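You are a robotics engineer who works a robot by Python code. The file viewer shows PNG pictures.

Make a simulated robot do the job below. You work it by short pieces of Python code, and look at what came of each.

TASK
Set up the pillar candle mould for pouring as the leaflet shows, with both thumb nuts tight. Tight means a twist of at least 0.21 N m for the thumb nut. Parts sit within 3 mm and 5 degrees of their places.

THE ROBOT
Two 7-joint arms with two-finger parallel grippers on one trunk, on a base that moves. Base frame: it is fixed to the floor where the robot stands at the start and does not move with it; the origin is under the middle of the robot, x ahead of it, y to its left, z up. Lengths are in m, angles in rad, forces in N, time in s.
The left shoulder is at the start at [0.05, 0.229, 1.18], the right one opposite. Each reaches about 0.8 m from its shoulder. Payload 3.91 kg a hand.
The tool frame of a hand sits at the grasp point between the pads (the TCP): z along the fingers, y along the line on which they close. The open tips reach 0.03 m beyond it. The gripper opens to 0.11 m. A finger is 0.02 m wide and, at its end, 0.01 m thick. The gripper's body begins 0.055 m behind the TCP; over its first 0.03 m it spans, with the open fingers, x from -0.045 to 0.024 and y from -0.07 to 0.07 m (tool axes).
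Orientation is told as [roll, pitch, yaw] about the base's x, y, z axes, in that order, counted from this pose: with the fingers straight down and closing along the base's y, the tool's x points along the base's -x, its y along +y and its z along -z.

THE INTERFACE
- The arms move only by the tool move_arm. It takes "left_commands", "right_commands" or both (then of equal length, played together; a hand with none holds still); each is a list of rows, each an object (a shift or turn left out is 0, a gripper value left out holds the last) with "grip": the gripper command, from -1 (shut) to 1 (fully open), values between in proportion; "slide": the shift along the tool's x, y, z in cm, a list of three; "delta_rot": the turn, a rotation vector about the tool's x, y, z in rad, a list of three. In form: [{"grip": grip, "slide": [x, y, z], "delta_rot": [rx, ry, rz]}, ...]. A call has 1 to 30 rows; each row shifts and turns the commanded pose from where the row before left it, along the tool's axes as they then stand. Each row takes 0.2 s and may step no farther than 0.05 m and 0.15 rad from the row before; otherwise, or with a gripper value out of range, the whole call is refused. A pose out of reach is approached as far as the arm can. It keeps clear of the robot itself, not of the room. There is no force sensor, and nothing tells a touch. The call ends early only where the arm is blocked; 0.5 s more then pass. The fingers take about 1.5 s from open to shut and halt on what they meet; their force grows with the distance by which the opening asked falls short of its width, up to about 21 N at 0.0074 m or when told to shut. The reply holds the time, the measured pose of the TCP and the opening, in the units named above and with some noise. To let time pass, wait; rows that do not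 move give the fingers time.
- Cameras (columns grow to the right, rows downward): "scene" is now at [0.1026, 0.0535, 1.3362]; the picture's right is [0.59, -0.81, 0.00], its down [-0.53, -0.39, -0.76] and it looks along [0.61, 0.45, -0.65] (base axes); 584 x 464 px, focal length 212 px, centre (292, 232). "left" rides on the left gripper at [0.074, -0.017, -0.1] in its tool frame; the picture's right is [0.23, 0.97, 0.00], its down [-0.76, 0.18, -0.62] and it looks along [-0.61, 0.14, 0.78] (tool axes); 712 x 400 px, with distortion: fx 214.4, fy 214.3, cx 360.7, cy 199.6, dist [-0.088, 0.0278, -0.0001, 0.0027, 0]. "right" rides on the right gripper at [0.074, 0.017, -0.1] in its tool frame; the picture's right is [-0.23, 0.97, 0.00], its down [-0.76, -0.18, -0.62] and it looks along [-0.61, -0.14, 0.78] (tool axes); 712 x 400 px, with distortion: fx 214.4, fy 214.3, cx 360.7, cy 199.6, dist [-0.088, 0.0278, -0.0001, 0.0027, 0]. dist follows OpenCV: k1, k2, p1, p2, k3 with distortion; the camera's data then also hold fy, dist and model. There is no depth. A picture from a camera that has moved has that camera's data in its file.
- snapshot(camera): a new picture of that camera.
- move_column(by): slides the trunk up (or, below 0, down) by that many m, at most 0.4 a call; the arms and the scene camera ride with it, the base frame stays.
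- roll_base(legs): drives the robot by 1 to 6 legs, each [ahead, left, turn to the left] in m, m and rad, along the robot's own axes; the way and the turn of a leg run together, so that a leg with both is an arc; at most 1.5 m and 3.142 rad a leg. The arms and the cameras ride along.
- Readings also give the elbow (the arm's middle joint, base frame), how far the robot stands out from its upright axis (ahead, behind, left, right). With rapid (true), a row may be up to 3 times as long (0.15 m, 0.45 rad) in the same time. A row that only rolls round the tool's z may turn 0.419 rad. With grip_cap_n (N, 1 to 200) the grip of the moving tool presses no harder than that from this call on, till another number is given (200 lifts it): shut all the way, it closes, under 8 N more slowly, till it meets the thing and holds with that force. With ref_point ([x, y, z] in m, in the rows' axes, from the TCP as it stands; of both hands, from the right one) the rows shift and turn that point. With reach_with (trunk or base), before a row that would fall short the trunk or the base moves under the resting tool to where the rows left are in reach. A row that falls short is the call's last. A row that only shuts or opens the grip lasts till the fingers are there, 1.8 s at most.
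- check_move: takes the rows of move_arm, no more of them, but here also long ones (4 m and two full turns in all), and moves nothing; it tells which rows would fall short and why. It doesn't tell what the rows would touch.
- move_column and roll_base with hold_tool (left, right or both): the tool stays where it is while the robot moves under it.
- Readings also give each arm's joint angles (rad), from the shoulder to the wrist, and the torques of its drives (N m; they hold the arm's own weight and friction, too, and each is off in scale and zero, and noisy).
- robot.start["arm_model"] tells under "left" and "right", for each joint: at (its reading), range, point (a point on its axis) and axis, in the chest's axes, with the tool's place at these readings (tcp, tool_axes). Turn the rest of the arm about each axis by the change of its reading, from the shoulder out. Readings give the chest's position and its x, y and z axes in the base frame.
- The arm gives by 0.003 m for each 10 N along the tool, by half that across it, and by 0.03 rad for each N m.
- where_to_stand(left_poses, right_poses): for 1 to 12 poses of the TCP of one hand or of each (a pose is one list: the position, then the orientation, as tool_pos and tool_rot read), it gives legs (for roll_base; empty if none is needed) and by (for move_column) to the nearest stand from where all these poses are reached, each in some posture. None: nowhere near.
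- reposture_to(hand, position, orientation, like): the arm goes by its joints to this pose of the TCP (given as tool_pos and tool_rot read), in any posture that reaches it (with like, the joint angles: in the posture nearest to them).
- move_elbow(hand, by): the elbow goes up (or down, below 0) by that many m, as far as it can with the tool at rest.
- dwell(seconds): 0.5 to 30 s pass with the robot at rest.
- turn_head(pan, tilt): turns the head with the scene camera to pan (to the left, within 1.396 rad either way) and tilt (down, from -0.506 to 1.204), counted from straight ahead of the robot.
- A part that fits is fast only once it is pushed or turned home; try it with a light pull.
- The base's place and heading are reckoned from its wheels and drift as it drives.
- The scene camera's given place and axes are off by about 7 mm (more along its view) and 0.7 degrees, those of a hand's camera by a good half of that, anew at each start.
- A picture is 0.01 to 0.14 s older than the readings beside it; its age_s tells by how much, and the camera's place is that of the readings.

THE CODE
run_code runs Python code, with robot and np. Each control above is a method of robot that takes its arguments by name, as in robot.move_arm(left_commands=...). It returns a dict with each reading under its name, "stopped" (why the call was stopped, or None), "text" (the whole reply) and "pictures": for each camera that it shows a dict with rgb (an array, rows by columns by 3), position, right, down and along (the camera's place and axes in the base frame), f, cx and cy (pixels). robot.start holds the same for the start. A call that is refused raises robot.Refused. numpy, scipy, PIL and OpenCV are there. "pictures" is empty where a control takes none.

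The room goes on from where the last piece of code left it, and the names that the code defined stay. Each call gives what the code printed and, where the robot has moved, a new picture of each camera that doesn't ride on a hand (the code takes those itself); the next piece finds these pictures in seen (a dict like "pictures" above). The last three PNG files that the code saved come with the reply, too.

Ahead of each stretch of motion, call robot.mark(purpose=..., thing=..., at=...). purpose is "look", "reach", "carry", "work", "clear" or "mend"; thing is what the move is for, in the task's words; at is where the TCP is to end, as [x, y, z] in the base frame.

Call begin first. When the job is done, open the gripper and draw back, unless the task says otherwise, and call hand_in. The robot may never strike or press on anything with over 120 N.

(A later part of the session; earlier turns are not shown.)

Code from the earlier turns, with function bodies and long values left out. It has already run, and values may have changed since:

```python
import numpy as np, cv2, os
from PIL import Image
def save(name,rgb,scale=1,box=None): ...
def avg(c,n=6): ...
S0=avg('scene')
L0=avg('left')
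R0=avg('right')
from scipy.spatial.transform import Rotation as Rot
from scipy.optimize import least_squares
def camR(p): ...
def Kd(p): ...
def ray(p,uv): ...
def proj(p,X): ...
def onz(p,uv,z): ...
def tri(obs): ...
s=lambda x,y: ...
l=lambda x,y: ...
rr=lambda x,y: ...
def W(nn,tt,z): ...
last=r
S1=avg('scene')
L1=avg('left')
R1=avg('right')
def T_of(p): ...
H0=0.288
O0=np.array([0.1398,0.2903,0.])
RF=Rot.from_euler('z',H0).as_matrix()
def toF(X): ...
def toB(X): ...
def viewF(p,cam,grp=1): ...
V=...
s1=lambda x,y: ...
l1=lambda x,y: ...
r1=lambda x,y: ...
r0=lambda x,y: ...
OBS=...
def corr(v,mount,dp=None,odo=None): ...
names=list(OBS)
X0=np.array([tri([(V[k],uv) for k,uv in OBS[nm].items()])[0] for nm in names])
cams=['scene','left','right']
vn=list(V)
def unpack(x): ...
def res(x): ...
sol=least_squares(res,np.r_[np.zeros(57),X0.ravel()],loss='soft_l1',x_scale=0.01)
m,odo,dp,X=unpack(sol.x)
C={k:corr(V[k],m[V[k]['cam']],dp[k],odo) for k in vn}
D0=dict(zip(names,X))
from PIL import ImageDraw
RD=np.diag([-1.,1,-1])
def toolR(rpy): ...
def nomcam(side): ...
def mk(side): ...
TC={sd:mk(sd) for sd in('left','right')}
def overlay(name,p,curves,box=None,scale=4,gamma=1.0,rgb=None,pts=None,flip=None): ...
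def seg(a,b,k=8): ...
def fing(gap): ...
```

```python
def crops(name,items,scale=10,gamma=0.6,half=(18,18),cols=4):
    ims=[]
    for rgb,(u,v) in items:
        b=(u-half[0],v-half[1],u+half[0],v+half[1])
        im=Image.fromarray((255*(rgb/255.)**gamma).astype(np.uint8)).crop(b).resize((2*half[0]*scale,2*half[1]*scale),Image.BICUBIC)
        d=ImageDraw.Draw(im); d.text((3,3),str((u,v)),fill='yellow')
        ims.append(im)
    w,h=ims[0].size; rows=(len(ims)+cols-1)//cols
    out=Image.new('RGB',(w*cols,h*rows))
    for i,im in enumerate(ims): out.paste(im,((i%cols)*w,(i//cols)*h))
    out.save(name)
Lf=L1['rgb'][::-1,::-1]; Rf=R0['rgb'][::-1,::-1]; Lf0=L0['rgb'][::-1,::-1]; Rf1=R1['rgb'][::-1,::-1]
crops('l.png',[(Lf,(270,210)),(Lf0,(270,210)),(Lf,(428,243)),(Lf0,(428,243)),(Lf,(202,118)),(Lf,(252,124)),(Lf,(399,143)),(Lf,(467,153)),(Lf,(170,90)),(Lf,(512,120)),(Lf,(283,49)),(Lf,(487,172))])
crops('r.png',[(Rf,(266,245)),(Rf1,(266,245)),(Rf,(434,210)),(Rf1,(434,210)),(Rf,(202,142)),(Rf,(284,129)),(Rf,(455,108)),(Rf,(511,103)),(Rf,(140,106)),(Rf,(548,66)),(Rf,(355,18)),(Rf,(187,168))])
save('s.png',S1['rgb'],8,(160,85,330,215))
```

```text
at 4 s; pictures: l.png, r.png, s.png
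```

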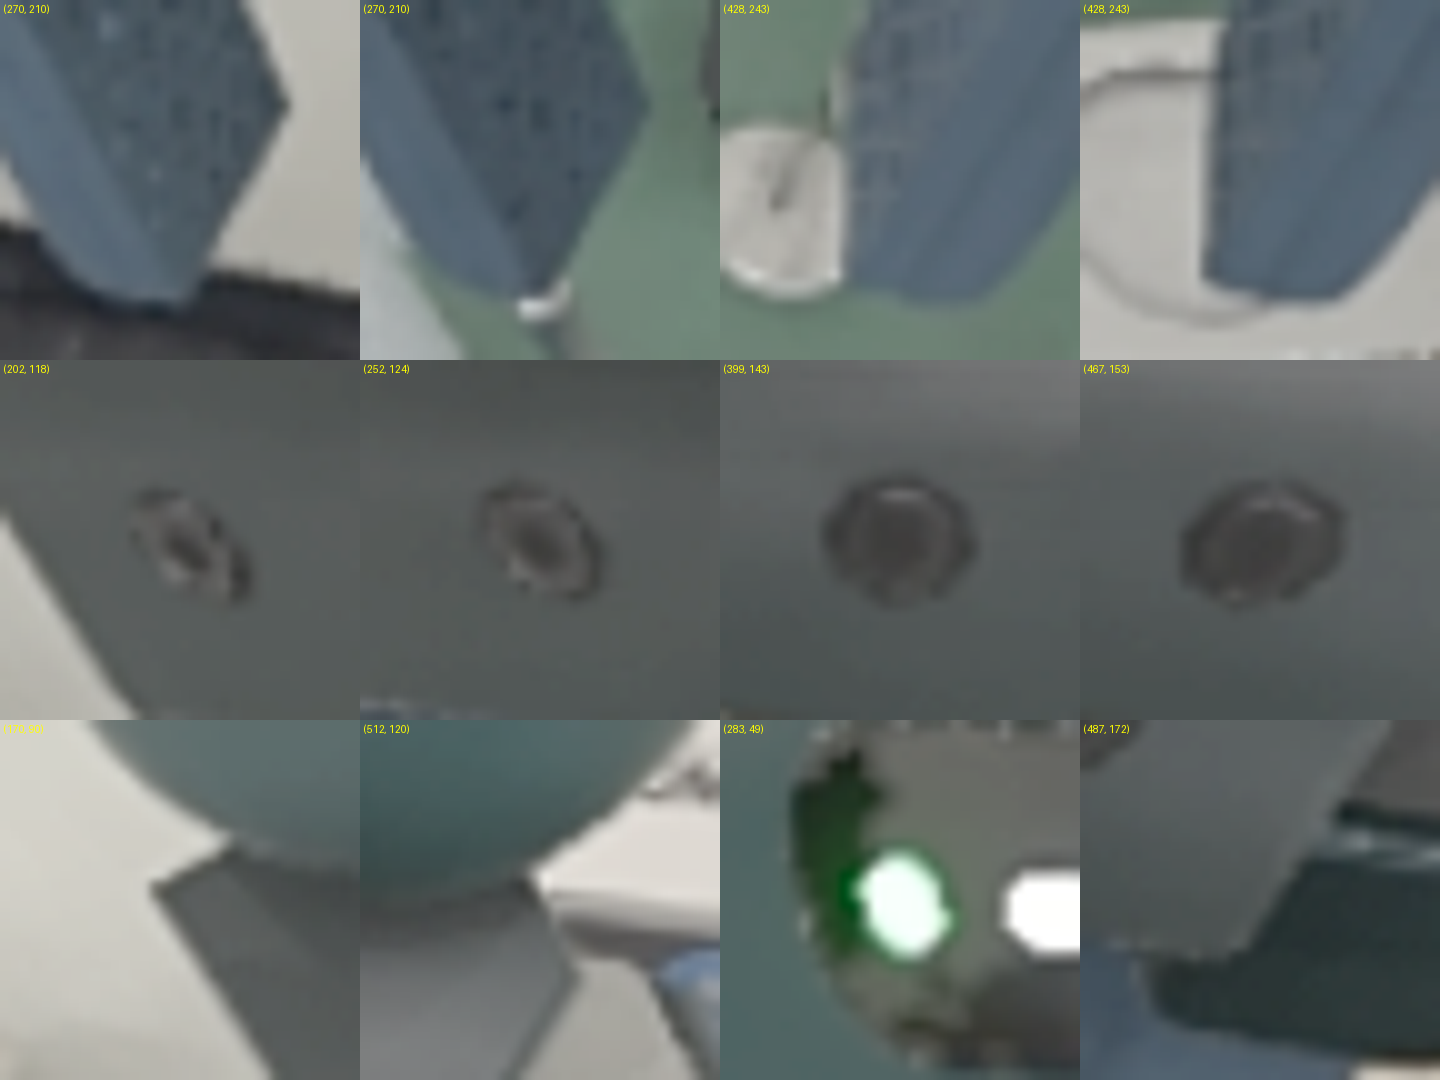

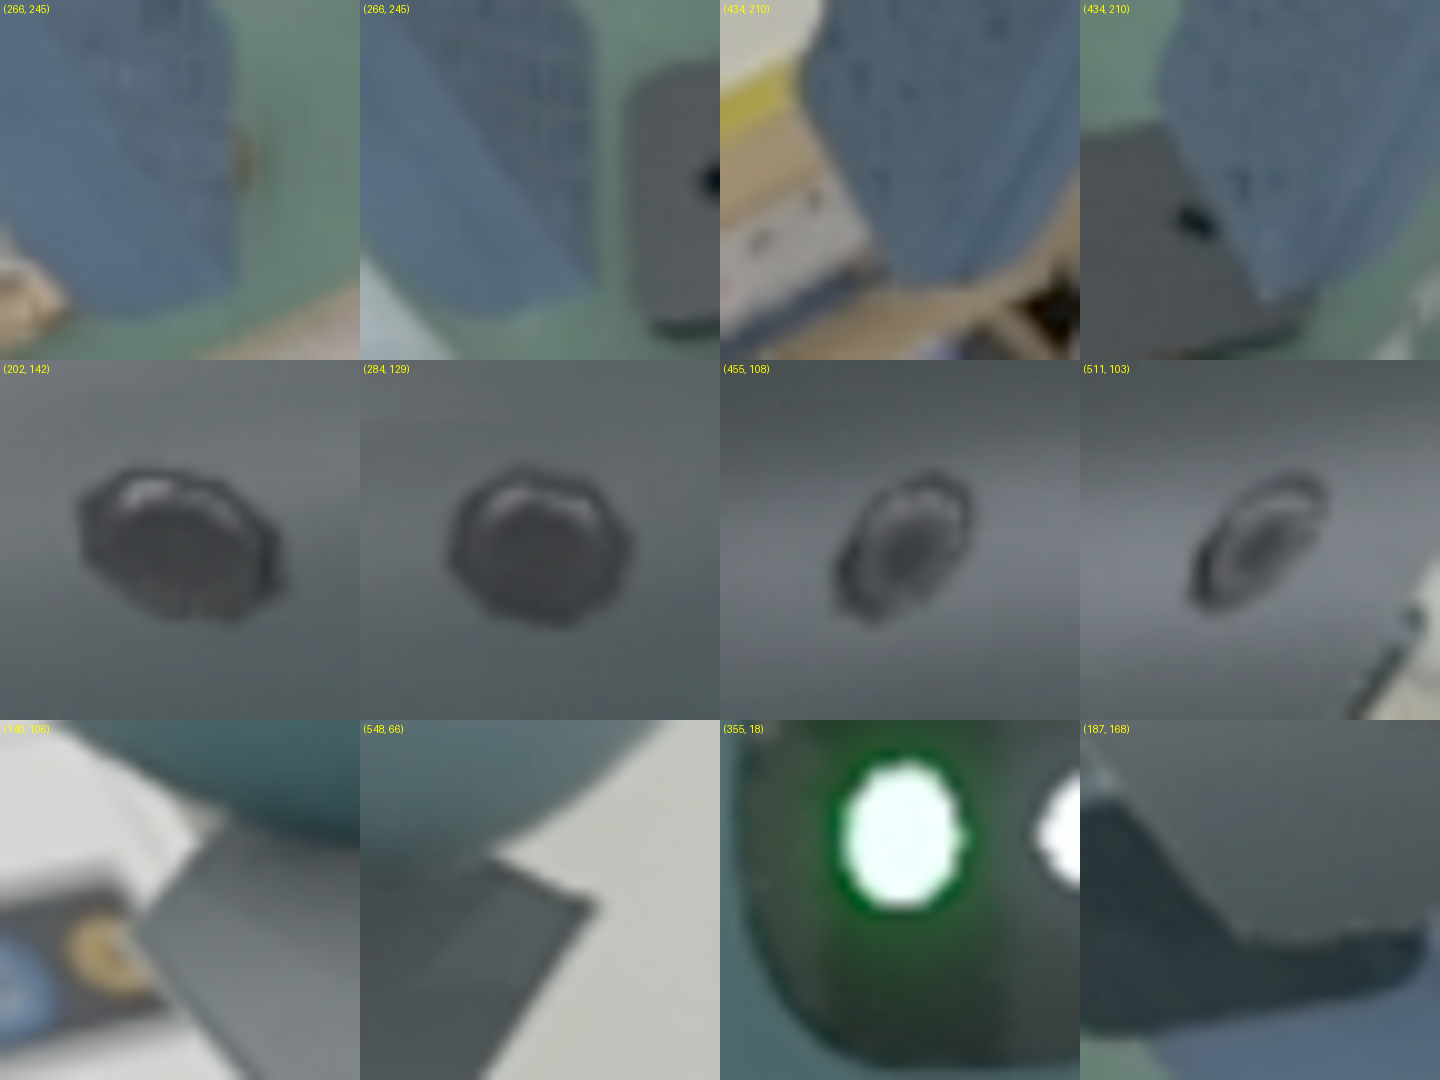

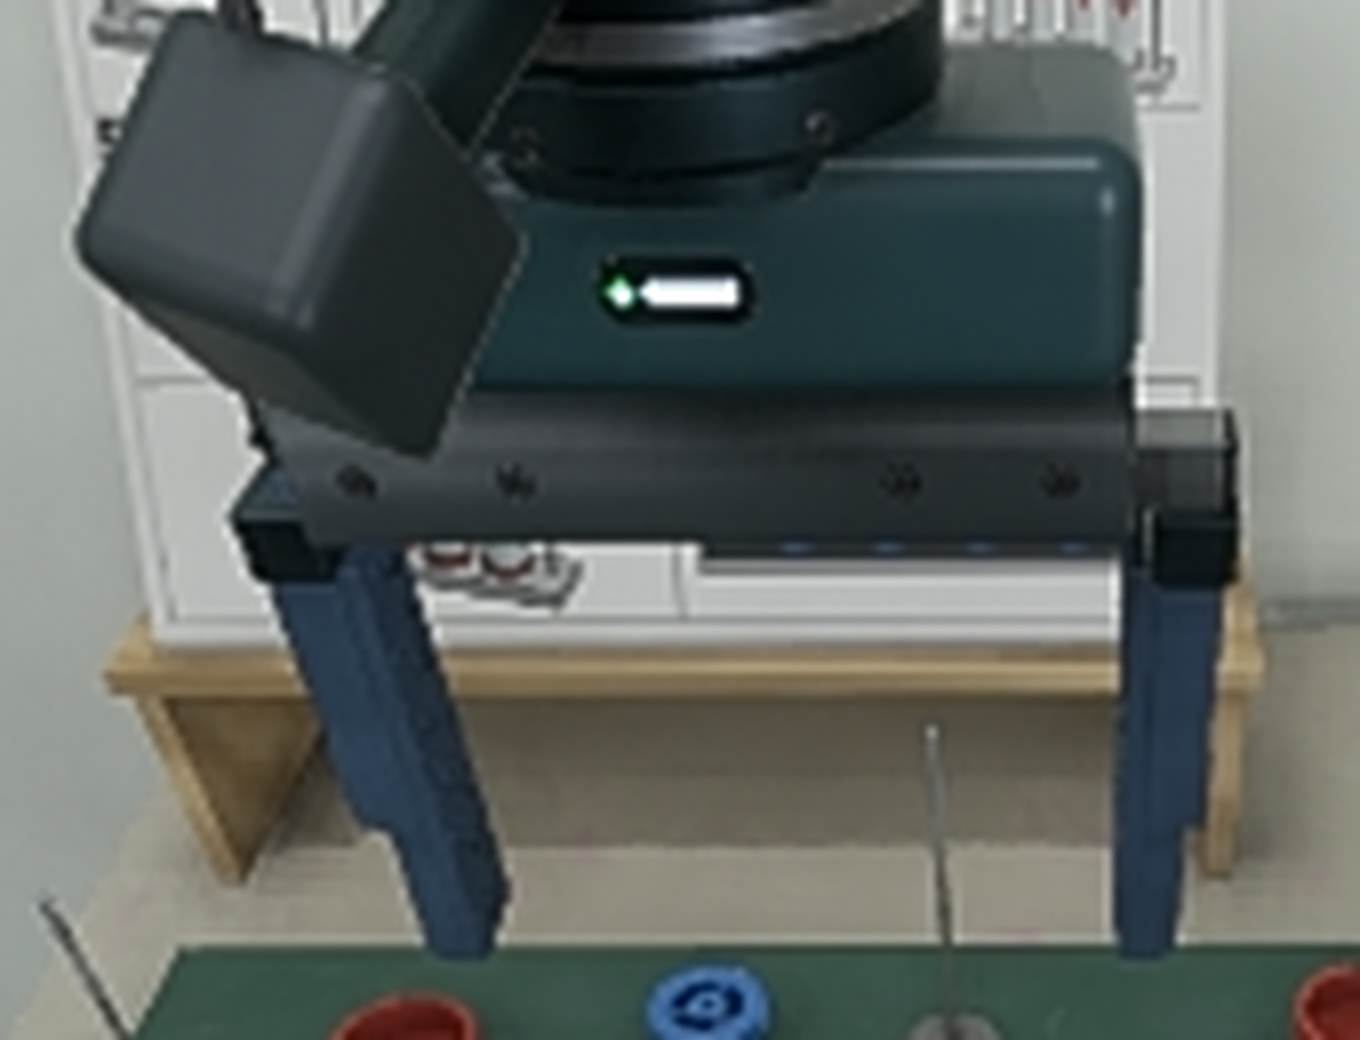

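```python
def tl(c,x,y): return np.array([711-(c[0]-18+x/10-.5),399-(c[1]-18+y/10-.5)])
sg_=lambda x,y:np.array([160+x/8-.5,85+y/8-.5])
GO={'left':dict(Ap=tl((270,210),290,105),Bp=tl((270,210),186,305),Am=tl((428,243),135,56),Bm=tl((428,243),123,278),s1=tl((202,118),190,187),s2=tl((252,124),180,181),s3=tl((399,143),179,180),s4=tl((467,153),183,184),rp=tl((170,90),150,168),rm=tl((512,120),218,257),led=tl((283,49),183,184)),
'right':dict(Ap=tl((266,245),236,45),Bp=tl((266,245),238,292),Am=tl((434,210),77,88),Bm=tl((434,210),180,290),s1=tl((202,142),180,185),s2=tl((284,129),181,188),s3=tl((455,108),184,188),s4=tl((511,103),180,182),rp=tl((140,106),125,208),rm=tl((548,66),243,185),led=tl((355,18),182,115))}
GS=dict(s1=sg_(357,482),s2=sg_(516,483),s3=sg_(901,482),s4=sg_(1061,482),led=sg_(621,293),Bp=sg_(490,958),Bm=sg_(1117,958))
def gpts(g):
    w,zt,gp,xs,y1,y2,zs,xr,yr,zr,xl,yl,zl=g
    return dict(Ap=[-w,gp,zt],Bp=[w,gp,zt],Am=[-w,-gp,zt],Bm=[w,-gp,zt],s1=[xs,y1,zs],s2=[xs,y2,zs],s3=[xs,-y2,zs],s4=[xs,-y1,zs],rp=[xr,yr,zr],rm=[xr,-yr,zr],led=[xl,yl,zl])
g0=np.array([.01,.03,.055,.024,.046,.025,-.065,.024,.055,-.075,.024,.01,-.09])
def Tinv(T):
    o=np.eye(4);o[:3,:3]=T[:3,:3].T;o[:3,3]=-T[:3,:3].T@T[:3,3];return o
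def gres(m,g):
    G=gpts(g);o=[]
    for sd in GO:
        c=corr(TC[sd],m[sd])
        for k,uv in GO[sd].items(): o+=list((proj(c,G[k])-uv)/0.5)
    o+=list((g[:3]-g0[:3])/[.0005,.0015,.0004])
    return o
def res2(x):
    o=list(res(x[13:])); g=x[:13]; m,odo,dp,X=unpack(x[13:]); o+=gres(m,g)
    Tt=T_of(corr(V['R1'],np.zeros(6),dp['R1']))@Tinv(T_of(TC['right'])); c=corr(V['S1'],m['scene'],dp['S1']); G=gpts(g)
    for k,uv in GS.items(): o+=list((proj(c,Tt[:3,:3]@G[k]+Tt[:3,3])-uv)/0.7)
    return np.array(o)
sol2=least_squares(res2,np.r_[g0,sol.x],loss='soft_l1',x_scale=0.01)
gg=sol2.x[:13]; m,odo,dp,X=unpack(sol2.x[13:]); print(gg,m,odo,dp,np.sqrt(np.mean(sol2.fun**2)))
print(np.round(gres(m,gg),1)); print(sol2.fun[-14:])
C={k:corr(V[k],m[V[k]['cam']],dp[k],odo) for k in vn}; D0=dict(zip(names,X))
for nm in names: print(nm,D0[nm])
cov=np.linalg.inv(sol2.jac.T@sol2.jac); print(np.sqrt(np.diag(cov))[:31])
```

```text
[ 0.0092  0.0293  0.0555  0.0231  0.0458  0.0251 -0.0643  0.0227  0.0546 -0.0745  0.0245  0.0066 -0.0882] {'scene': array([ 0.0086, -0.0014, -0.0028,  0.0022, -0.0018,  0.0022]), 'left': array([-0.0048, -0.0026, -0.0075, -0.0041,  0.0037,  0.0027]), 'right': array([ 0.002 , -0.0032,  0.0028,  0.    ,  0.0028,  0.0041])} [-0.0036 -0.003  -0.0023] {'S0': array([-0.0003, -0.0007,  0.    ,  0.0002,  0.    , -0.0002]), 'L0': array([-0.0002,  0.0001,  0.0011, -0.0008, -0.0001, -0.0004]), 'R0': array([ 0.0005,  0.0005, -0.0001, -0.0003, -0.0001,  0.0005]), 'S1': array([ 0.0005,  0.0002,  0.    , -0.0001,  0.    ,  0.0002]), 'L1': array([-0.0003, -0.0001, -0.0011,  0.0003,  0.    ,  0.0002]), 'R1': array([-0.0002, -0.0001,  0.    ,  0.0006,  0.0002, -0.0006])} 0.6399698371259127
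[ 0.7 -1.3  0.6  0.8  1.7  0.9  0.9 -0.8 -0.1  0.  -0.7 -0.1  0.   0.2 -0.2 -0.   0.1 -0.  -0.4  0.3 -0.1 -0.3  0.7  0.9  0.5  0.6  1.6 -0.7 -0.  -0.5 -0.2
 -0.2  0.1 -0.1 -0.5  0.2 -0.1  0.1 -0.5 -0.6 -0.1  0.6  0.   0.2 -1.6 -0.4  1.2]
[-0.1811  0.1143 -0.2288 -0.1037 -0.1596 -0.0209 -0.336  -0.0604 -0.3516  0.1146 -0.294   0.1788 -0.2752  0.109 ]
nutA [ 0.3152 -0.2136  0.8759]
nutB [ 0.3087 -0.3011  0.8758]
blue1 [0.3092 0.2315 0.8775]
blue2 [0.3611 0.3175 0.8774]
blue3 [0.5995 0.1278 0.8775]
blue4 [ 0.6215 -0.3426  0.8775]
p1 [0.3405 0.088  0.881 ]
p2 [0.3404 0.0223 0.881 ]
p3 [ 0.3408 -0.0442  0.8809]
p4 [ 0.3413 -0.1103  0.881 ]
matFL [0.2761 0.3571 0.86  ]
matFR [ 0.2796 -0.3808  0.8599]
matBL [0.6547 0.3592 0.8599]
barL [0.4862 0.1391 0.8814]
barR [ 0.4874 -0.1607  0.8815]
wickB [0.5912 0.0326 0.8644]
wickBt [0.5911 0.0332 1.0083]
wickL [0.5028 0.2901 0.8643]
wickLt [0.5024 0.2881 1.0083]
wickR [ 0.4208 -0.1488  0.8643]
redD [ 0.3874 -0.3101  0.8782]
redB [ 0.5933 -0.1287  0.8785]
redA [0.5767 0.2403 0.8783]
redC [ 0.5196 -0.3154  0.8783]
plBL [0.3765 0.1563 0.8809]
plFL [0.3056 0.1559 0.8807]
plBR [ 0.3782 -0.1789  0.8809]
plFR [ 0.3057 -0.1775  0.8809]
studLt [0.3404 0.1383 1.0043]
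studRt [ 0.3415 -0.1607  1.0043]
tubeL1t [0.388  0.2169 0.9618]
tubeL2t [0.4571 0.2149 0.9617]
tubeR1t [ 0.4476 -0.2318  0.9618]
tubeR2t [ 0.5514 -0.2296  0.9617]
[0.0002 0.0015 0.0004 0.0006 0.0004 0.0002 0.0016 0.0006 0.0005 0.0016 0.0006 0.0001 0.0017 0.0014 0.0016 0.0019 0.0021 0.002  0.0015 0.0003 0.001  0.0015
 0.0025 0.0018 0.0013 0.0002 0.001  0.0015 0.0022 0.0015 0.0012]
at 4 s; pictures: none, as the robot has not moved
```

```python
import time
from scipy.ndimage import map_coordinates, gaussian_filter1d
def circ(c,r,a0=0,a1=2*np.pi,k=64,R=None):
    a=np.linspace(a0,a1,k); d=np.c_[r*np.cos(a),r*np.sin(a),0*a]
    if R is not None: d=d@R.T
    return np.array(c)+d
def chan(rgb,kind):
    f=rgb.astype(float); r,g,b=f[...,0],f[...,1],f[...,2]
    return {'red':r-g,'blue':b-r,'yellow':r-b,'gray':(r+g+b)/3,'r':r,'g':g,'b':b,'green':g-r}[kind]
def edges(p,P3,Pout,kind,pol,w=2.5,minG=3,img=None):
    """P3 samples on the curve, Pout the same moved outward. pol=+1: channel rises outward"""
    I=chan(p['rgb'],kind) if img is None else img
    uv=proj(p,P3); tg=np.gradient(uv,axis=0); nrm=np.c_[tg[:,1],-tg[:,0]]; nrm/=np.linalg.norm(nrm,axis=1)[:,None]+1e-12
    nrm*=np.sign(np.sum(nrm*(proj(p,Pout)-uv),1))[:,None]
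    ss=np.arange(-w-1.5,w+1.51,0.1); Q=uv[:,None]+ss[None,:,None]*nrm[:,None]
    prof=map_coordinates(I,[Q[...,1],Q[...,0]],order=3,mode='nearest')
    G=gaussian_filter1d(prof,4,axis=1,order=1,mode='nearest')*10
    G=np.abs(G) if pol==0 else G*pol
    msk=np.abs(ss)<=w+1e-6; Gm=np.where(msk,G,-1e9); j=Gm.argmax(1); i=np.arange(len(j))
    ok=(Gm[i,j]>minG)&(np.abs(ss[j])<w-0.05)&(uv[:,0]>2)&(uv[:,1]>2)&(uv[:,0]<I.shape[1]-3)&(uv[:,1]<I.shape[0]-3)
    return Q[i,j][ok],ok
def cedges(p,c,r,kind,pol,a0=0,a1=2*np.pi,k=48,w=2.5,minG=3):
    return edges(p,circ(c,r,a0,a1,k),circ(c,r+.001,a0,a1,k),kind,pol,w,minG)[0]
def cres(p,uv,c,r):
    """pixel distance of points from a horizontal circle"""
    X=onz(p,uv,c[2]); d=X[:,:2]-c[:2]; a=np.arctan2(d[:,1],d[:,0])
    for _ in range(2):
        e=np.c_[np.cos(a),np.sin(a),0*a]; tt=np.c_[-np.sin(a),np.cos(a),0*a]
        q=proj(p,c+r*e); tg=(proj(p,c+r*e+1e-3*r*tt)-q)/1e-3
        a=a+np.clip(np.sum((uv-q)*tg,1)/np.sum(tg*tg,1),-.3,.3)
    nr=np.c_[tg[:,1],-tg[:,0]]; nr/=np.linalg.norm(nr,axis=1)[:,None]
    return np.sum((uv-q)*nr,1)
def faraz(p,c): 
    d=np.array(c)[:2]-p['position'][:2]; return np.arctan2(d[1],d[0])
cur=[]
for k in('p1','p2','p3','p4'): cur.append(circ(D0[k],.0265))
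for k in('blue1','blue2','blue3','blue4'): cur.append(circ(D0[k],.022))
for k in('redA','redB','redC','redD'): cur+= [circ(D0[k],.0255)]
for k in('nutA','nutB'): cur.append(circ(D0[k],.016))
for k in('tubeL1t','tubeL2t','tubeR1t','tubeR2t'): cur+=[circ(D0[k],.021),circ([*D0[k][:2],.86],.021)]
for k in('wickB','wickL','wickR'): cur.append(circ(D0[k],.017))
overlay('r.png',C['R1'],cur,(340,150,590,350),6)
overlay('l.png',C['L1'],cur,(360,190,712,400),4.3)
overlay('s.png',C['S1'],cur,(280,160,470,330),7)
```

```text
at 4 s; pictures: r.png, l.png, s.png
```

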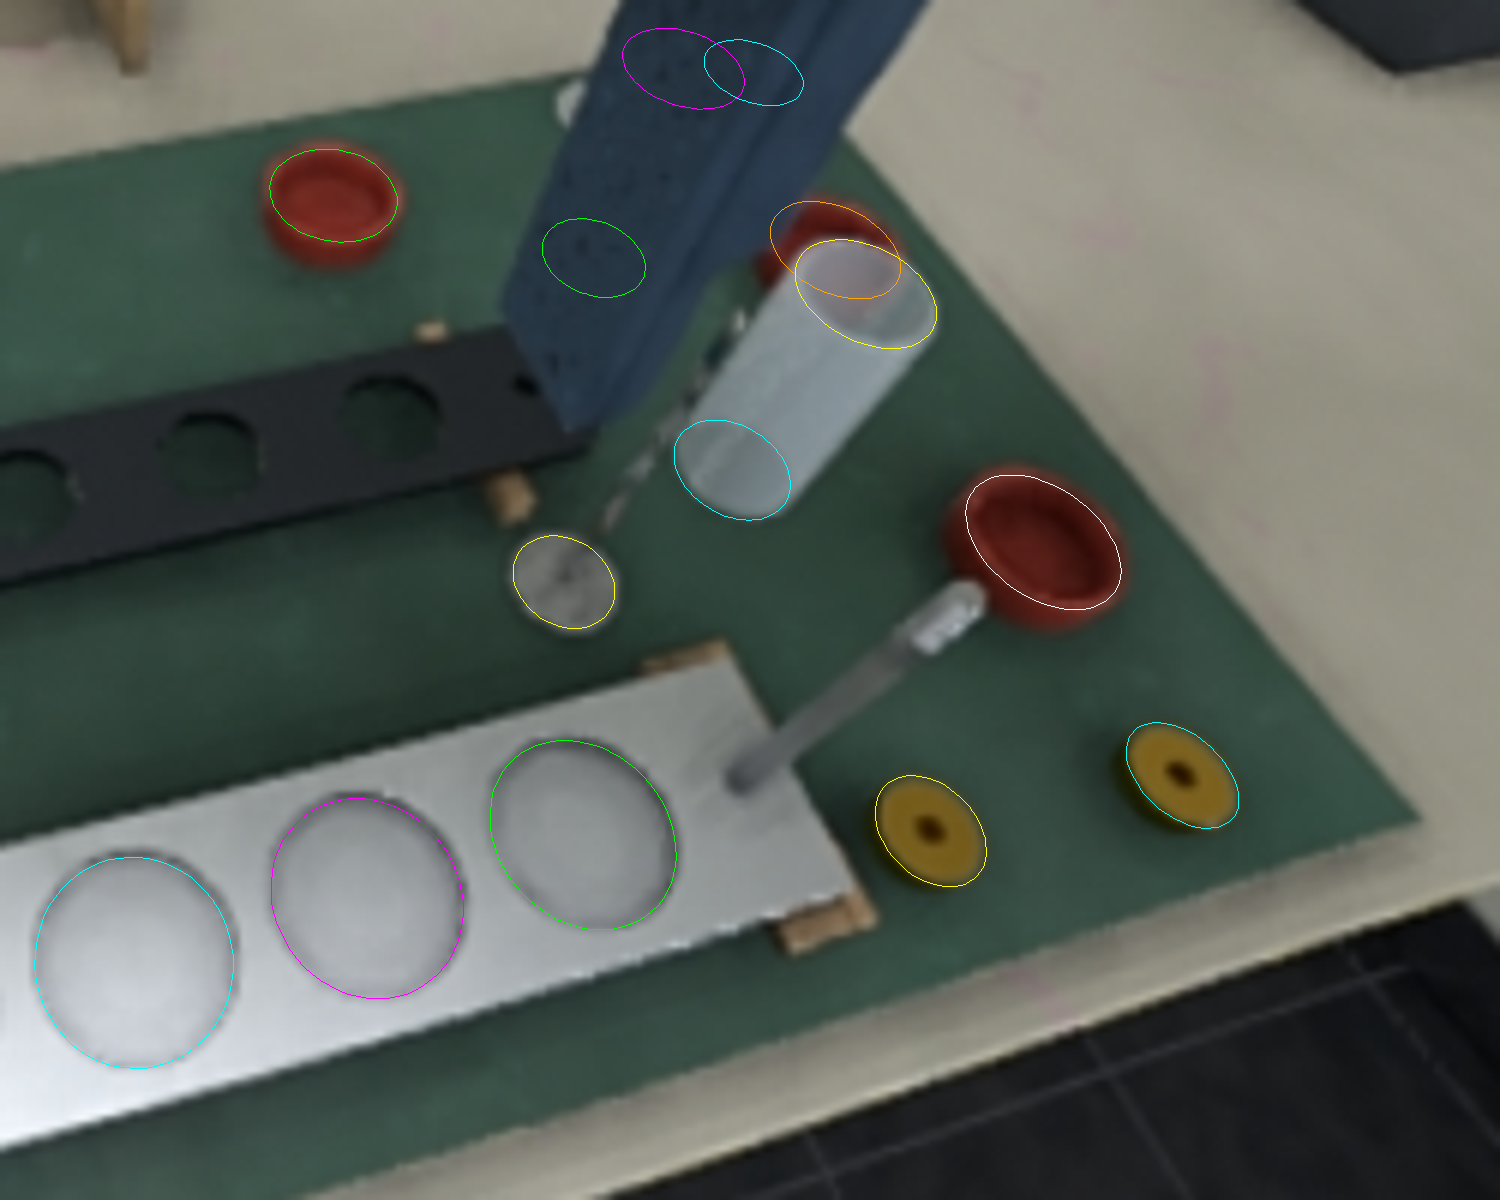

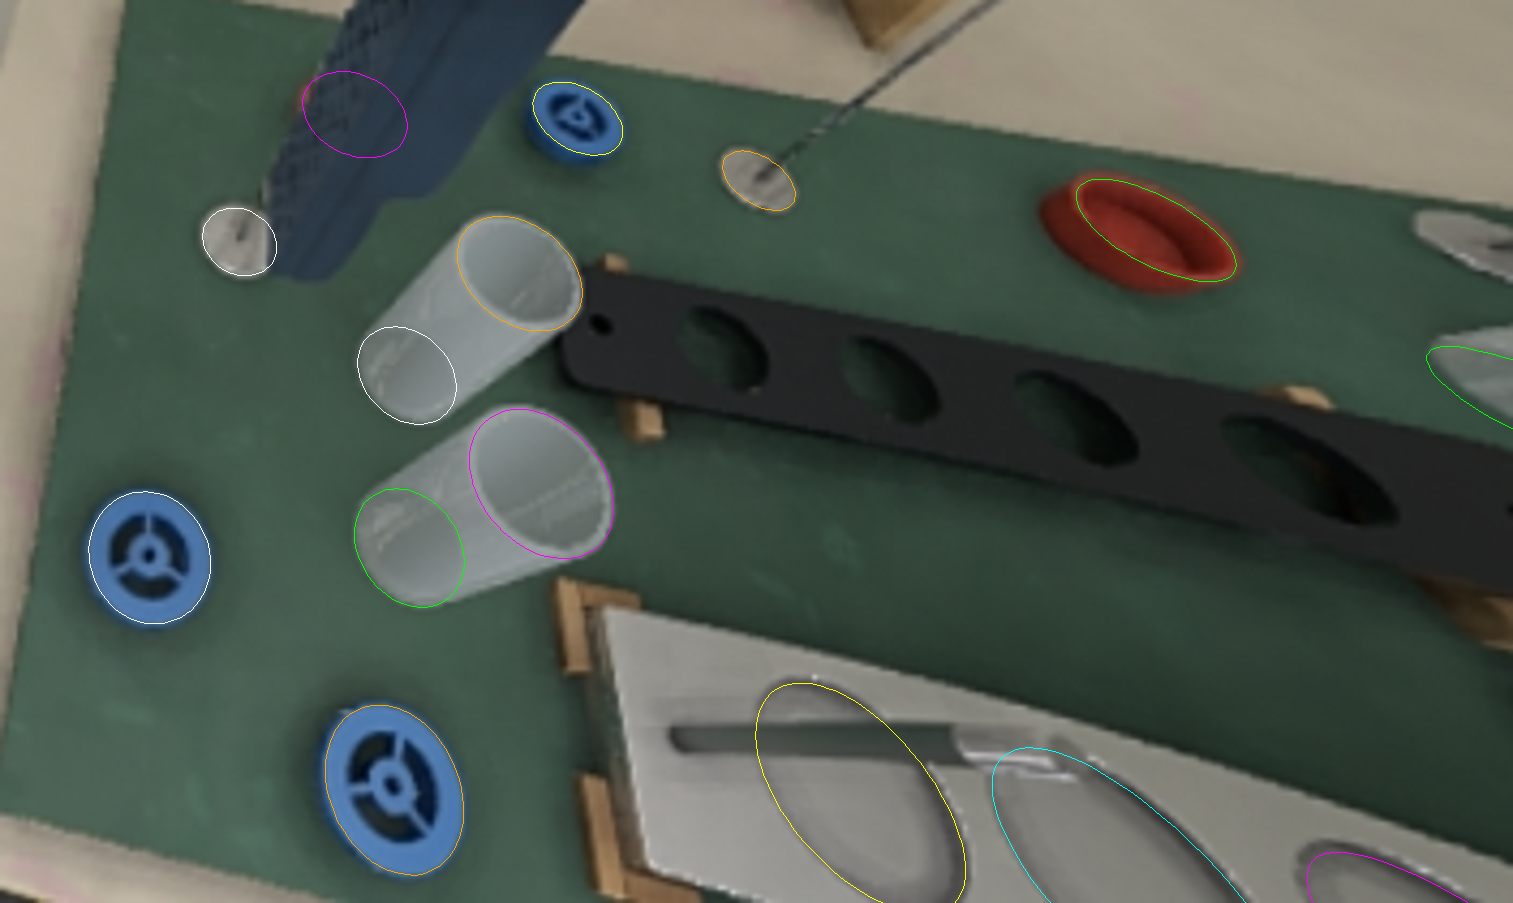

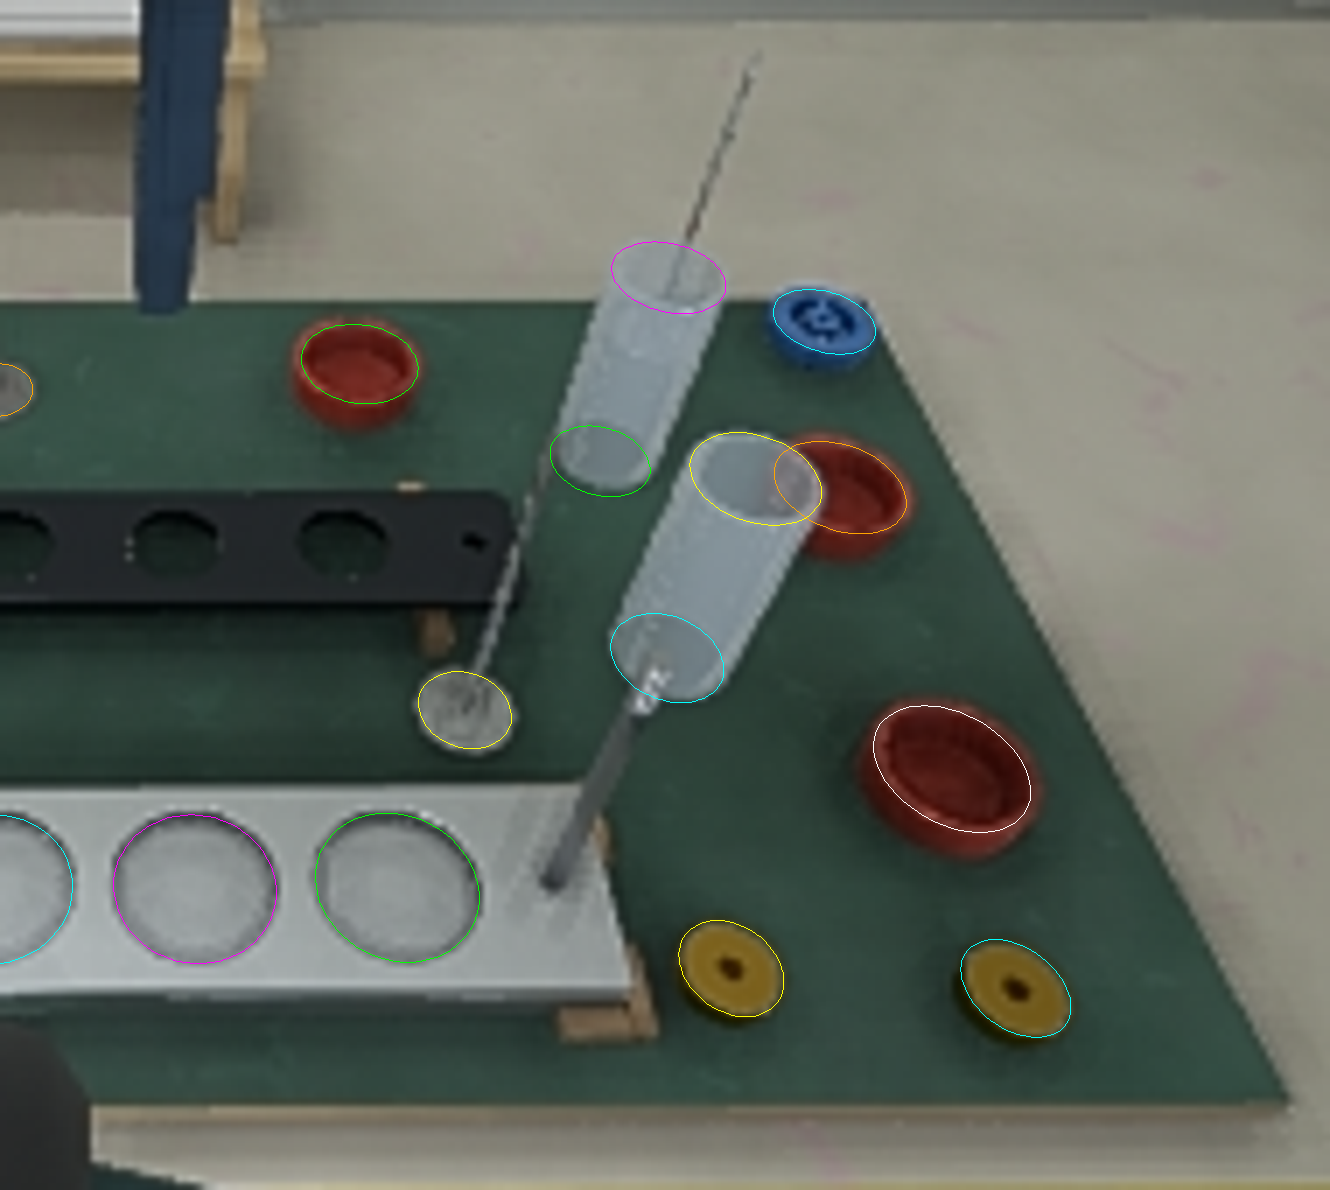

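```python
from scipy.spatial.transform import Slerp
AM=robot.start['arm_model']
def fk(side,q,pts=False):
    a=AM[side]; T=np.eye(4); PP=[]
    for i in range(7):
        ax=np.array(a['axis'][i]);ax=ax/np.linalg.norm(ax);pt=np.array(a['point'][i]); PP.append(T[:3,:3]@pt+T[:3,3])
        R=Rot.from_rotvec(ax*(q[i]-a['at'][i])).as_matrix(); A=np.eye(4);A[:3,:3]=R;A[:3,3]=pt-R@pt; T=T@A
    E=np.eye(4);u,_,vt=np.linalg.svd(np.array(a['tool_axes']).T);E[:3,:3]=u@vt;E[:3,3]=a['tcp']
    return (T@E,np.array(PP)) if pts else T@E
def pose(p,yaw=0,pitch=0,roll=0):
    T=np.eye(4);T[:3,:3]=Rot.from_euler('xyz',[roll,pitch,yaw],degrees=True).as_matrix()@RD;T[:3,3]=p;return T
def ypr(T): return Rot.from_matrix(T[:3,:3]@RD).as_euler('xyz',degrees=True)
def readT(r,side):
    T=np.eye(4);T[:3,:3]=RF.T@toolR(r[side+'_tool_rot']);T[:3,3]=toF(r[side+'_tool_pos']);return T
cmd={'left':pose([0.3706,0.3947,1.1407]),'right':pose([0.3503,0.0386,1.1577])}
gripcmd={'left':1.0,'right':1.0}
def g_of(gap): return float(np.clip(gap/0.055-1,-1,1))
def path(T0,Ws,vmax=0.04,wmax=0.12,blend=0.04,acc=0.016,vend=None):
    """blended polyline through poses Ws -> list of poses, one per row, and path fraction"""
    Ts=[T0]+list(Ws); Pp=np.array([T[:3,3] for T in Ts]); Rs=Rot.from_matrix([T[:3,:3] for T in Ts])
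    Ls=np.array([max(np.linalg.norm(Pp[i+1]-Pp[i]),(Rs[i].inv()*Rs[i+1]).magnitude()*vmax/wmax,1e-6) for i in range(len(Ts)-1)])
    S=np.r_[0,np.cumsum(Ls)]; sl=Slerp(S,Rs)
    def lin(x): return np.array([np.interp(x,S,Pp[:,k]) for k in range(3)])
    def pos(x):
        for i in range(1,len(S)-1):
            b=min(blend,Ls[i-1]/2,Ls[i]/2)
            if abs(x-S[i])<b:
                u=(x-S[i]+b)/(2*b); return (1-u)**2*lin(S[i]-b)+2*u*(1-u)*Pp[i]+u*u*lin(S[i]+b)
        return lin(x)
    L=S[-1]; vend=acc if vend is None else vend
    for N in range(1,400):
        v=np.minimum(np.minimum(acc*(np.arange(N)+1),vend+acc*np.arange(N)[::-1]),vmax)
        if v.sum()>=L-1e-9: break
    xs=np.minimum(np.cumsum(v)*L/v.sum(),L); out=[]
    for x in xs:
        T=np.eye(4);T[:3,:3]=sl(x).as_matrix();T[:3,3]=pos(x);out.append(T)
    return out
def rows_of(T0,Ts,grips=None):
    rows=[];Tp=T0
    for i,T in enumerate(Ts):
        Dl=Tinv(Tp)@T; row={'slide':[float(x) for x in Dl[:3,3]*100],'delta_rot':[float(x) for x in Rot.from_matrix(Dl[:3,:3]).as_rotvec()]}
        if grips is not None and grips[i] is not None: row['grip']=float(grips[i])
        rows.append(row);Tp=T
    return rows
LOG=[]
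def report(r,sides,quiet=False):
    for sd in sides:
        M=readT(r,sd); Fk=fk(sd,r[sd+'_joint angles']); ch=toF(r['chest position'])
        if not quiet: print(sd,'t',r['t'],'cmd',cmd[sd][:3,3],ypr(cmd[sd]).round(1),'| meas-cmd mm',((M[:3,3]-cmd[sd][:3,3])*1e3).round(1),'mrad',(Rot.from_matrix(M[:3,:3]@cmd[sd][:3,:3].T).as_rotvec()*1e3).round(0),'| fk-cmd',((Fk[:3,3]+[0,0,1.18]-cmd[sd][:3,3])*1e3).round(1),(Rot.from_matrix(Fk[:3,:3]@cmd[sd][:3,:3].T).as_rotvec()*1e3).round(0),'chest',ch.round(4),'\n   gap',r[sd+'_finger_gap'],'q',r[sd+'_joint angles'],'tau',r[sd+'_joint torques'],r['trunk travel left (down, up)'])
    if r['stopped']: print('STOPPED',r['stopped'])
def play(plan,quiet=False,**kw):
    """plan: side -> (poses, grips)"""
    global last
    N=max(len(v[0]) for v in plan.values()); full={}
    for sd,(Ts,gs) in plan.items():
        gs=list(gs) if gs is not None else [None]*len(Ts)
        full[sd]=(list(Ts)+[Ts[-1]]*(N-len(Ts)),gs+[None]*(N-len(gs)))
    for a in range(0,N,30):
        args={sd+'_commands':rows_of(cmd[sd],Ts[a:a+30],gs[a:a+30]) for sd,(Ts,gs) in full.items()}
        r=robot.move_arm(**args,**kw); last=r
        for sd,(Ts,gs) in full.items():
            cmd[sd]=Ts[a:a+30][-1]
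            for g_ in gs[a:a+30]:
                if g_ is not None: gripcmd[sd]=g_
        LOG.append(({k:v.copy() for k,v in cmd.items()},{k:v for k,v in r.items() if k!='pictures'}))
        if r['stopped']: report(r,plan); print(r['text']); raise RuntimeError('stopped')
    report(r,plan,quiet); return r
def mark(purpose,thing,T):
    p=T[:3,3] if np.ndim(T)==2 else T
    robot.mark(purpose=purpose,thing=thing,at=[round(float(x),4) for x in toB(p)])
def chk(side,Ts):
    r=robot.check_move(**{side+'_commands':rows_of(cmd[side],Ts[:30])}); print('check',side,len(Ts),r['text'])
# clearance model
def boxpts(x,y,z,st=0.005):
    ax=[np.linspace(a,b,max(2,int(np.ceil((b-a)/st))+1)) for a,b in(x,y,z)]
    G=np.stack(np.meshgrid(*ax,indexing='ij'),-1); M=np.ones(G.shape[:3],bool);M[1:-1,1:-1,1:-1]=False; return G[M]
def handpts(side,gap):
    h=gap/2; c=TC[side]; Rc=camR(c); o=[]
    for sg in(1,-1):
        o+=[boxpts((-.011,.011),(h,h+.01),(0,.03))*[1,sg,1],boxpts((-.011,.011),(h,h+.014),(-.05,0))*[1,sg,1],boxpts((-.03,.024),(h,h+.015),(-.075,-.047))*[1,sg,1]]
    o+=[boxpts((-.045,.024),(-.056,.056),(-.115,-.055)),boxpts((-.04,.04),(-.04,.04),(-.19,-.115),.01)]
    o+=[boxpts((-.02,.02),(-.02,.02),(-.04,.003))@Rc.T+c['position']]
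    return np.vstack(o)
OB={}  # name -> (x,y,r,z0,z1)
for k in('tubeL1','tubeL2','tubeR1','tubeR2'): OB[k]=(*D0[k+'t'][:2],.021,.86,.962)
for k in('redA','redB','redC','redD'): OB[k]=(*D0[k][:2],.027,.86,.879)
for k in('blue1','blue2','blue3','blue4'): OB[k]=(*D0[k][:2],.022,.86,.878)
for k in('nutA','nutB'): OB[k]=(*D0[k][:2],.016,.86,.876)
wR2=onz(C['S1'],s1(1228,36),1.008); print('wickR2',wR2,onz(C['L1'],l1(1440,386),.864))
D0['wickR2']=np.array([*wR2[:2],.864])
for k in('wickB','wickL','wickR','wickR2'): OB[k]=(*D0[k][:2],.002,.86,1.009)
OB['studL']=(*D0['studLt'][:2],.004,.88,1.005);OB['studR']=(*D0['studRt'][:2],.004,.88,1.005)
def clear(side,Ts,gap,held=None,skip=(),T0=None,show=4):
    Hp=handpts(side,gap)
    if held is not None: Hp=np.vstack([Hp,held])
    Ts=[cmd[side] if T0 is None else T0]+list(Ts); best={}
    for a,b in zip(Ts[:-1],Ts[1:]):
        for u in(0.33,0.67,1):
            T=a*(1-u)+b*u; Wp=Hp@T[:3,:3].T+T[:3,3]
            for k,(x,y,r_,z0,z1) in OB.items():
                if k in skip: continue
                dr=np.hypot(Wp[:,0]-x,Wp[:,1]-y)-r_; dz=Wp[:,2]-z1
                d=np.where((dr>0)&(dz>0),np.hypot(dr,dz),np.maximum(dr,dz)).min(); best[k]=min(best.get(k,9),d)
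    print('clearance mm',[(k,round(v*1e3,1)) for k,v in sorted(best.items(),key=lambda kv:kv[1])[:show]]); return min(best.values())
for sd in cmd: print(sd,readT(last,sd)[:3,3],ypr(readT(last,sd)))
c=D0['redD']
Ts=path(cmd['right'],[pose([c[0],c[1],1.09],50),pose([c[0],c[1],0.96],55)],blend=0.07)
chk('right',Ts); clear('right',Ts+[pose([c[0],c[1],0.898],55)],.08,skip=['redD'])
```

```text
wickR2 [ 0.6291 -0.2702  1.008 ] [ 0.6299 -0.2682  0.864 ]
left [0.3701 0.3927 1.1394] [0.     0.0573 0.0573]
right [0.3497 0.0368 1.158 ] [-0.0573  0.0573  0.    ]
check right 14 right hand would fall short: row 10, 11, 12, 13, 14 (row 10: joint 6, 7 at its end (1 is at the shoulder); short by 0.018 m and 0.052 rad; another posture of the arm reaches the last pose; with reach_with the robot looks for a place from which the rows are in reach)
clearance mm [('nutB', np.float64(17.3)), ('tubeR1', np.float64(32.7)), ('nutA', np.float64(53.8)), ('redC', np.float64(59.1))]
at 4 s; pictures: scene
```

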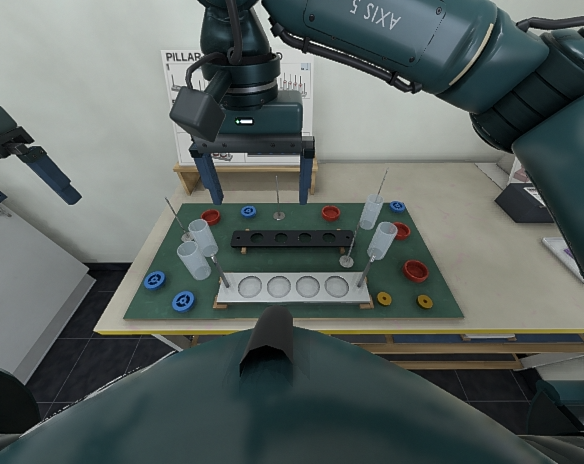

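```python
def ik(side,T,q0,zc=1.18,elz=None):
    lo,hi=np.array(AM[side]['range']).T; Tg=T.copy();Tg[2,3]-=zc; q0=np.array(q0,float)
    def f(q):
        F,PP=fk(side,q,True); o=np.r_[(F[:3,3]-Tg[:3,3])*100,Rot.from_matrix(F[:3,:3]@Tg[:3,:3].T).as_rotvec()*20,(q-q0)*0.003]
        if elz is not None:o=np.r_[o,(PP[3][2]-elz)*3]
        return o
    s_=least_squares(f,q0); return s_.x,np.abs(s_.fun[:6]).max()
qR=np.array(last['right_joint angles']); qL=np.array(last['left_joint angles'])
for nm,p_ in (('redD',[.387,-.31,.9]),('redC',[.52,-.315,.9]),('redB',[.593,-.129,.9]),('p4',[.341,-.11,.915]),('p2',[.341,.022,.915]),('p4hi',[.341,-.11,1.06]),('p4top',[.341,-.11,1.17]),('studL',[.341,.138,1.03]),('studR',[.341,-.16,1.03]),('blue4',[.62,-.34,.9])):
    for elz in(-0.05,0.05,0.12):
        q,e=ik('right',pose(p_,0),qR,elz=elz); print(nm,elz,q.round(2),round(e,3),fk('right',q,True)[1][3].round(2),'max yaw',round(np.degrees(q[6]+3.0)))
for nm,p_ in (('redA',[.577,.24,.9]),('p1',[.341,.088,.915]),('p1hi',[.341,.088,1.06])):
    for elz in(-0.05,0.05,0.12):
        q,e=ik('left',pose(p_,0),qL,elz=elz); print(nm,elz,q.round(2),round(e,3),fk('left',q,True)[1][3].round(2))
```

```text
redD -0.05 [ 1.14  1.21 -1.37  2.02 -1.8   1.45 -2.33] 0.0 [ 0.17 -0.51 -0.05] max yaw 38
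redD 0.05 [ 1.99  1.09 -2.4   2.02 -1.59  1.09 -2.28] 0.0 [ 0.2  -0.5   0.05] max yaw 41
redD 0.12 [ 2.25  0.83 -2.81  2.02 -1.39  0.78 -2.32] 0.0 [ 0.23 -0.45  0.12] max yaw 39
redC -0.05 [ 1.33  0.88 -1.49  1.43 -1.71  1.45 -2.59] 0.0 [ 0.26 -0.46 -0.05] max yaw 24
redC 0.05 [ 1.84  0.76 -2.31  1.43 -1.27  1.07 -2.62] 0.0 [ 0.28 -0.43  0.05] max yaw 22
redC 0.12 [ 2.07  0.43 -2.9   1.43 -0.64  0.74 -2.91] 0.0 [ 0.31 -0.35  0.12] max yaw 5
redB -0.05 [ 1.4   0.29 -1.57  0.96 -1.68  1.44 -2.47] 0.0 [ 0.35 -0.3  -0.05] max yaw 31
redB 0.05 [ 1.78  0.11 -2.49  0.96 -0.78  1.04 -2.62] 0.0 [ 0.36 -0.25  0.05] max yaw 22
redB 0.12 [ 1.89 -0.17 -3.08  0.96 -0.    0.92 -2.96] 0.004 [ 0.35 -0.17  0.08] max yaw 2
p4 -0.05 [ 1.38  0.67 -1.63  2.16 -1.8   1.5  -1.64] 0.0 [ 0.3  -0.41 -0.05] max yaw 78
p4 0.05 [ 1.79  0.57 -2.08  2.16 -1.63  1.14 -1.59] 0.0 [ 0.32 -0.38  0.05] max yaw 81
p4 0.12 [ 2.04  0.4  -2.36  2.16 -1.48  0.86 -1.6 ] 0.0 [ 0.32 -0.34  0.12] max yaw 80
p2 -0.05 [ 1.41  0.22 -1.66  1.88 -1.76  1.5  -1.47] 0.0 [ 0.35 -0.28 -0.05] max yaw 88
p2 0.05 [ 1.76  0.13 -1.99  1.88 -1.5   1.14 -1.44] 0.0 [ 0.36 -0.25  0.05] max yaw 89
p2 0.12 [ 2.01 -0.02 -2.23  1.88 -1.26  0.84 -1.51] 0.0 [ 0.34 -0.21  0.12] max yaw 85
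p4hi -0.05 [ 1.35  0.58 -1.08  2.16 -1.52  1.98 -1.6 ] 0.0 [ 0.31 -0.38 -0.05] max yaw 80
p4hi 0.05 [ 1.77  0.67 -1.53  2.16 -1.35  1.62 -1.64] 0.0 [ 0.3  -0.41  0.05] max yaw 78
p4hi 0.12 [ 2.07  0.65 -1.86  2.16 -1.22  1.38 -1.72] 0.0 [ 0.28 -0.4   0.12] max yaw 74
p4top -0.05 [ 1.35  0.28 -0.65  2.   -1.38  2.43 -1.44] 0.0 [ 0.35 -0.3  -0.05] max yaw 90
p4top 0.05 [ 1.72  0.57 -1.11  2.   -1.2   1.99 -1.59] 0.0 [ 0.32 -0.38  0.05] max yaw 81
p4top 0.12 [ 2.04  0.64 -1.48  2.   -1.06  1.74 -1.72] 0.0 [ 0.28 -0.4   0.12] max yaw 74
studL -0.05 [ 1.38 -0.2  -1.27  1.52 -1.78  1.89 -1.49] 0.0 [ 0.35 -0.15 -0.05] max yaw 87
studL 0.05 [ 1.74 -0.15 -1.6   1.52 -1.4   1.53 -1.48] 0.0 [ 0.35 -0.16  0.05] max yaw 87
studL 0.12 [ 2.   -0.19 -1.84  1.52 -1.11  1.27 -1.56] 0.0 [ 0.33 -0.15  0.12] max yaw 82
studR -0.05 [ 1.31  0.8  -1.14  2.24 -1.56  1.87 -1.74] 0.0 [ 0.27 -0.44 -0.05] max yaw 72
studR 0.05 [ 1.81  0.86 -1.69  2.24 -1.4   1.53 -1.77] 0.0 [ 0.26 -0.45  0.05] max yaw 70
studR 0.12 [ 2.15  0.78 -2.06  2.24 -1.28  1.28 -1.83] 0.0 [ 0.25 -0.43  0.12] max yaw 67
blue4 -0.05 [ 1.38  0.53 -1.48  0.69 -1.67  1.44 -2.98] 0.0 [ 0.32 -0.37 -0.05] max yaw 1
blue4 0.05 [ 1.76  0.19 -3.17  0.69 -0.    1.07 -3.33] 0.002 [ 0.35 -0.29  0.04] max yaw -19
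blue4 0.12 [ 1.76  0.19 -3.18  0.69 -0.    1.07 -3.33] 0.012 [ 0.35 -0.29  0.04] max yaw -19
redA -0.05 [-1.76  2.56  1.61  1.14  1.45 -1.44  0.57] 0.0 [ 0.32  0.38 -0.05]
redA 0.05 [-1.35  2.71  0.77  1.14  2.11 -1.05  0.48] 0.0 [0.33 0.35 0.05]
redA 0.12 [-1.18  3.12 -0.01  1.14  3.14 -0.82 -0.02] 0.002 [0.34 0.24 0.1 ]
p1 -0.05 [-1.75  2.55  1.5   2.13  1.35 -1.5   1.54] 0.0 [ 0.31  0.39 -0.05]
p1 0.05 [-1.36  2.65  1.08  2.13  1.53 -1.14  1.59] 0.0 [0.33 0.36 0.05]
p1 0.12 [-1.11  2.81  0.81  2.13  1.69 -0.86  1.58] 0.0 [0.32 0.32 0.12]
p1hi -0.05 [-1.78  2.64  2.04  2.13  1.61 -1.98  1.59] 0.0 [ 0.33  0.36 -0.05]
p1hi 0.05 [-1.39  2.54  1.63  2.13  1.78 -1.62  1.54] 0.0 [0.31 0.39 0.05]
p1hi 0.12 [-1.09  2.57  1.32  2.13  1.92 -1.38  1.47] 0.0 [0.29 0.38 0.12]
at 4 s; pictures: none, as the robot has not moved
```

```python
c=D0['redD']
Ts=path(cmd['right'],[pose([c[0],c[1],1.09],25),pose([c[0],c[1],0.955],30)],blend=0.07)
r=robot.check_move(right_commands=rows_of(cmd['right'],Ts+[pose([c[0],c[1],0.898],30)])); print(r['text'])
cl=clear('right',Ts+[pose([c[0],c[1],0.898],30)],.08,skip=['redD'])
def shot(cam,n=4):
    return viewF(avg(cam,n),cam)
if 'short' not in r['text'] and cl>0.008:
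    mark('reach','red cup',pose([c[0],c[1],0.898]))
    play({'right':(Ts,[g_of(.078)]*len(Ts))})
    V['S2']=shot('scene');V['R2']=shot('right')
    save('s.png',V['S2']['rgb'],8,(150,40,330,180))
    cv_=corr(V['R2'],m['right'])
    overlay('r.png',cv_,[circ(c,.027),circ([c[0],c[1],.86],.027)]+[circ(D0[k],.016) for k in('nutA','nutB')],None,2.2)
```

```text
every row is in reach
clearance mm [('tubeR1', np.float64(25.3)), ('nutB', np.float64(36.7)), ('nutA', np.float64(53.8)), ('studR', np.float64(74.2))]
right t 7.7 cmd [ 0.3874 -0.3101  0.955 ] [ 0.  0. 30.] | meas-cmd mm [-2.3 -2.2 -0.1] mrad [ 3. -1.  1.] | fk-cmd [-0.8  0.2  1.1] [ 4. -2.  1.] chest [-0.0019 -0.0022  1.1783] 
   gap 0.078 q [1.475, 1.244, -1.576, 2.063, -1.642, 1.496, -2.845] tau [7.63, -0.78, 7.13, 2.06, -0.11, 0.05, 0.05] [-0.4, 0.103]
at 8 s; pictures: scene, s.png, r.png
```

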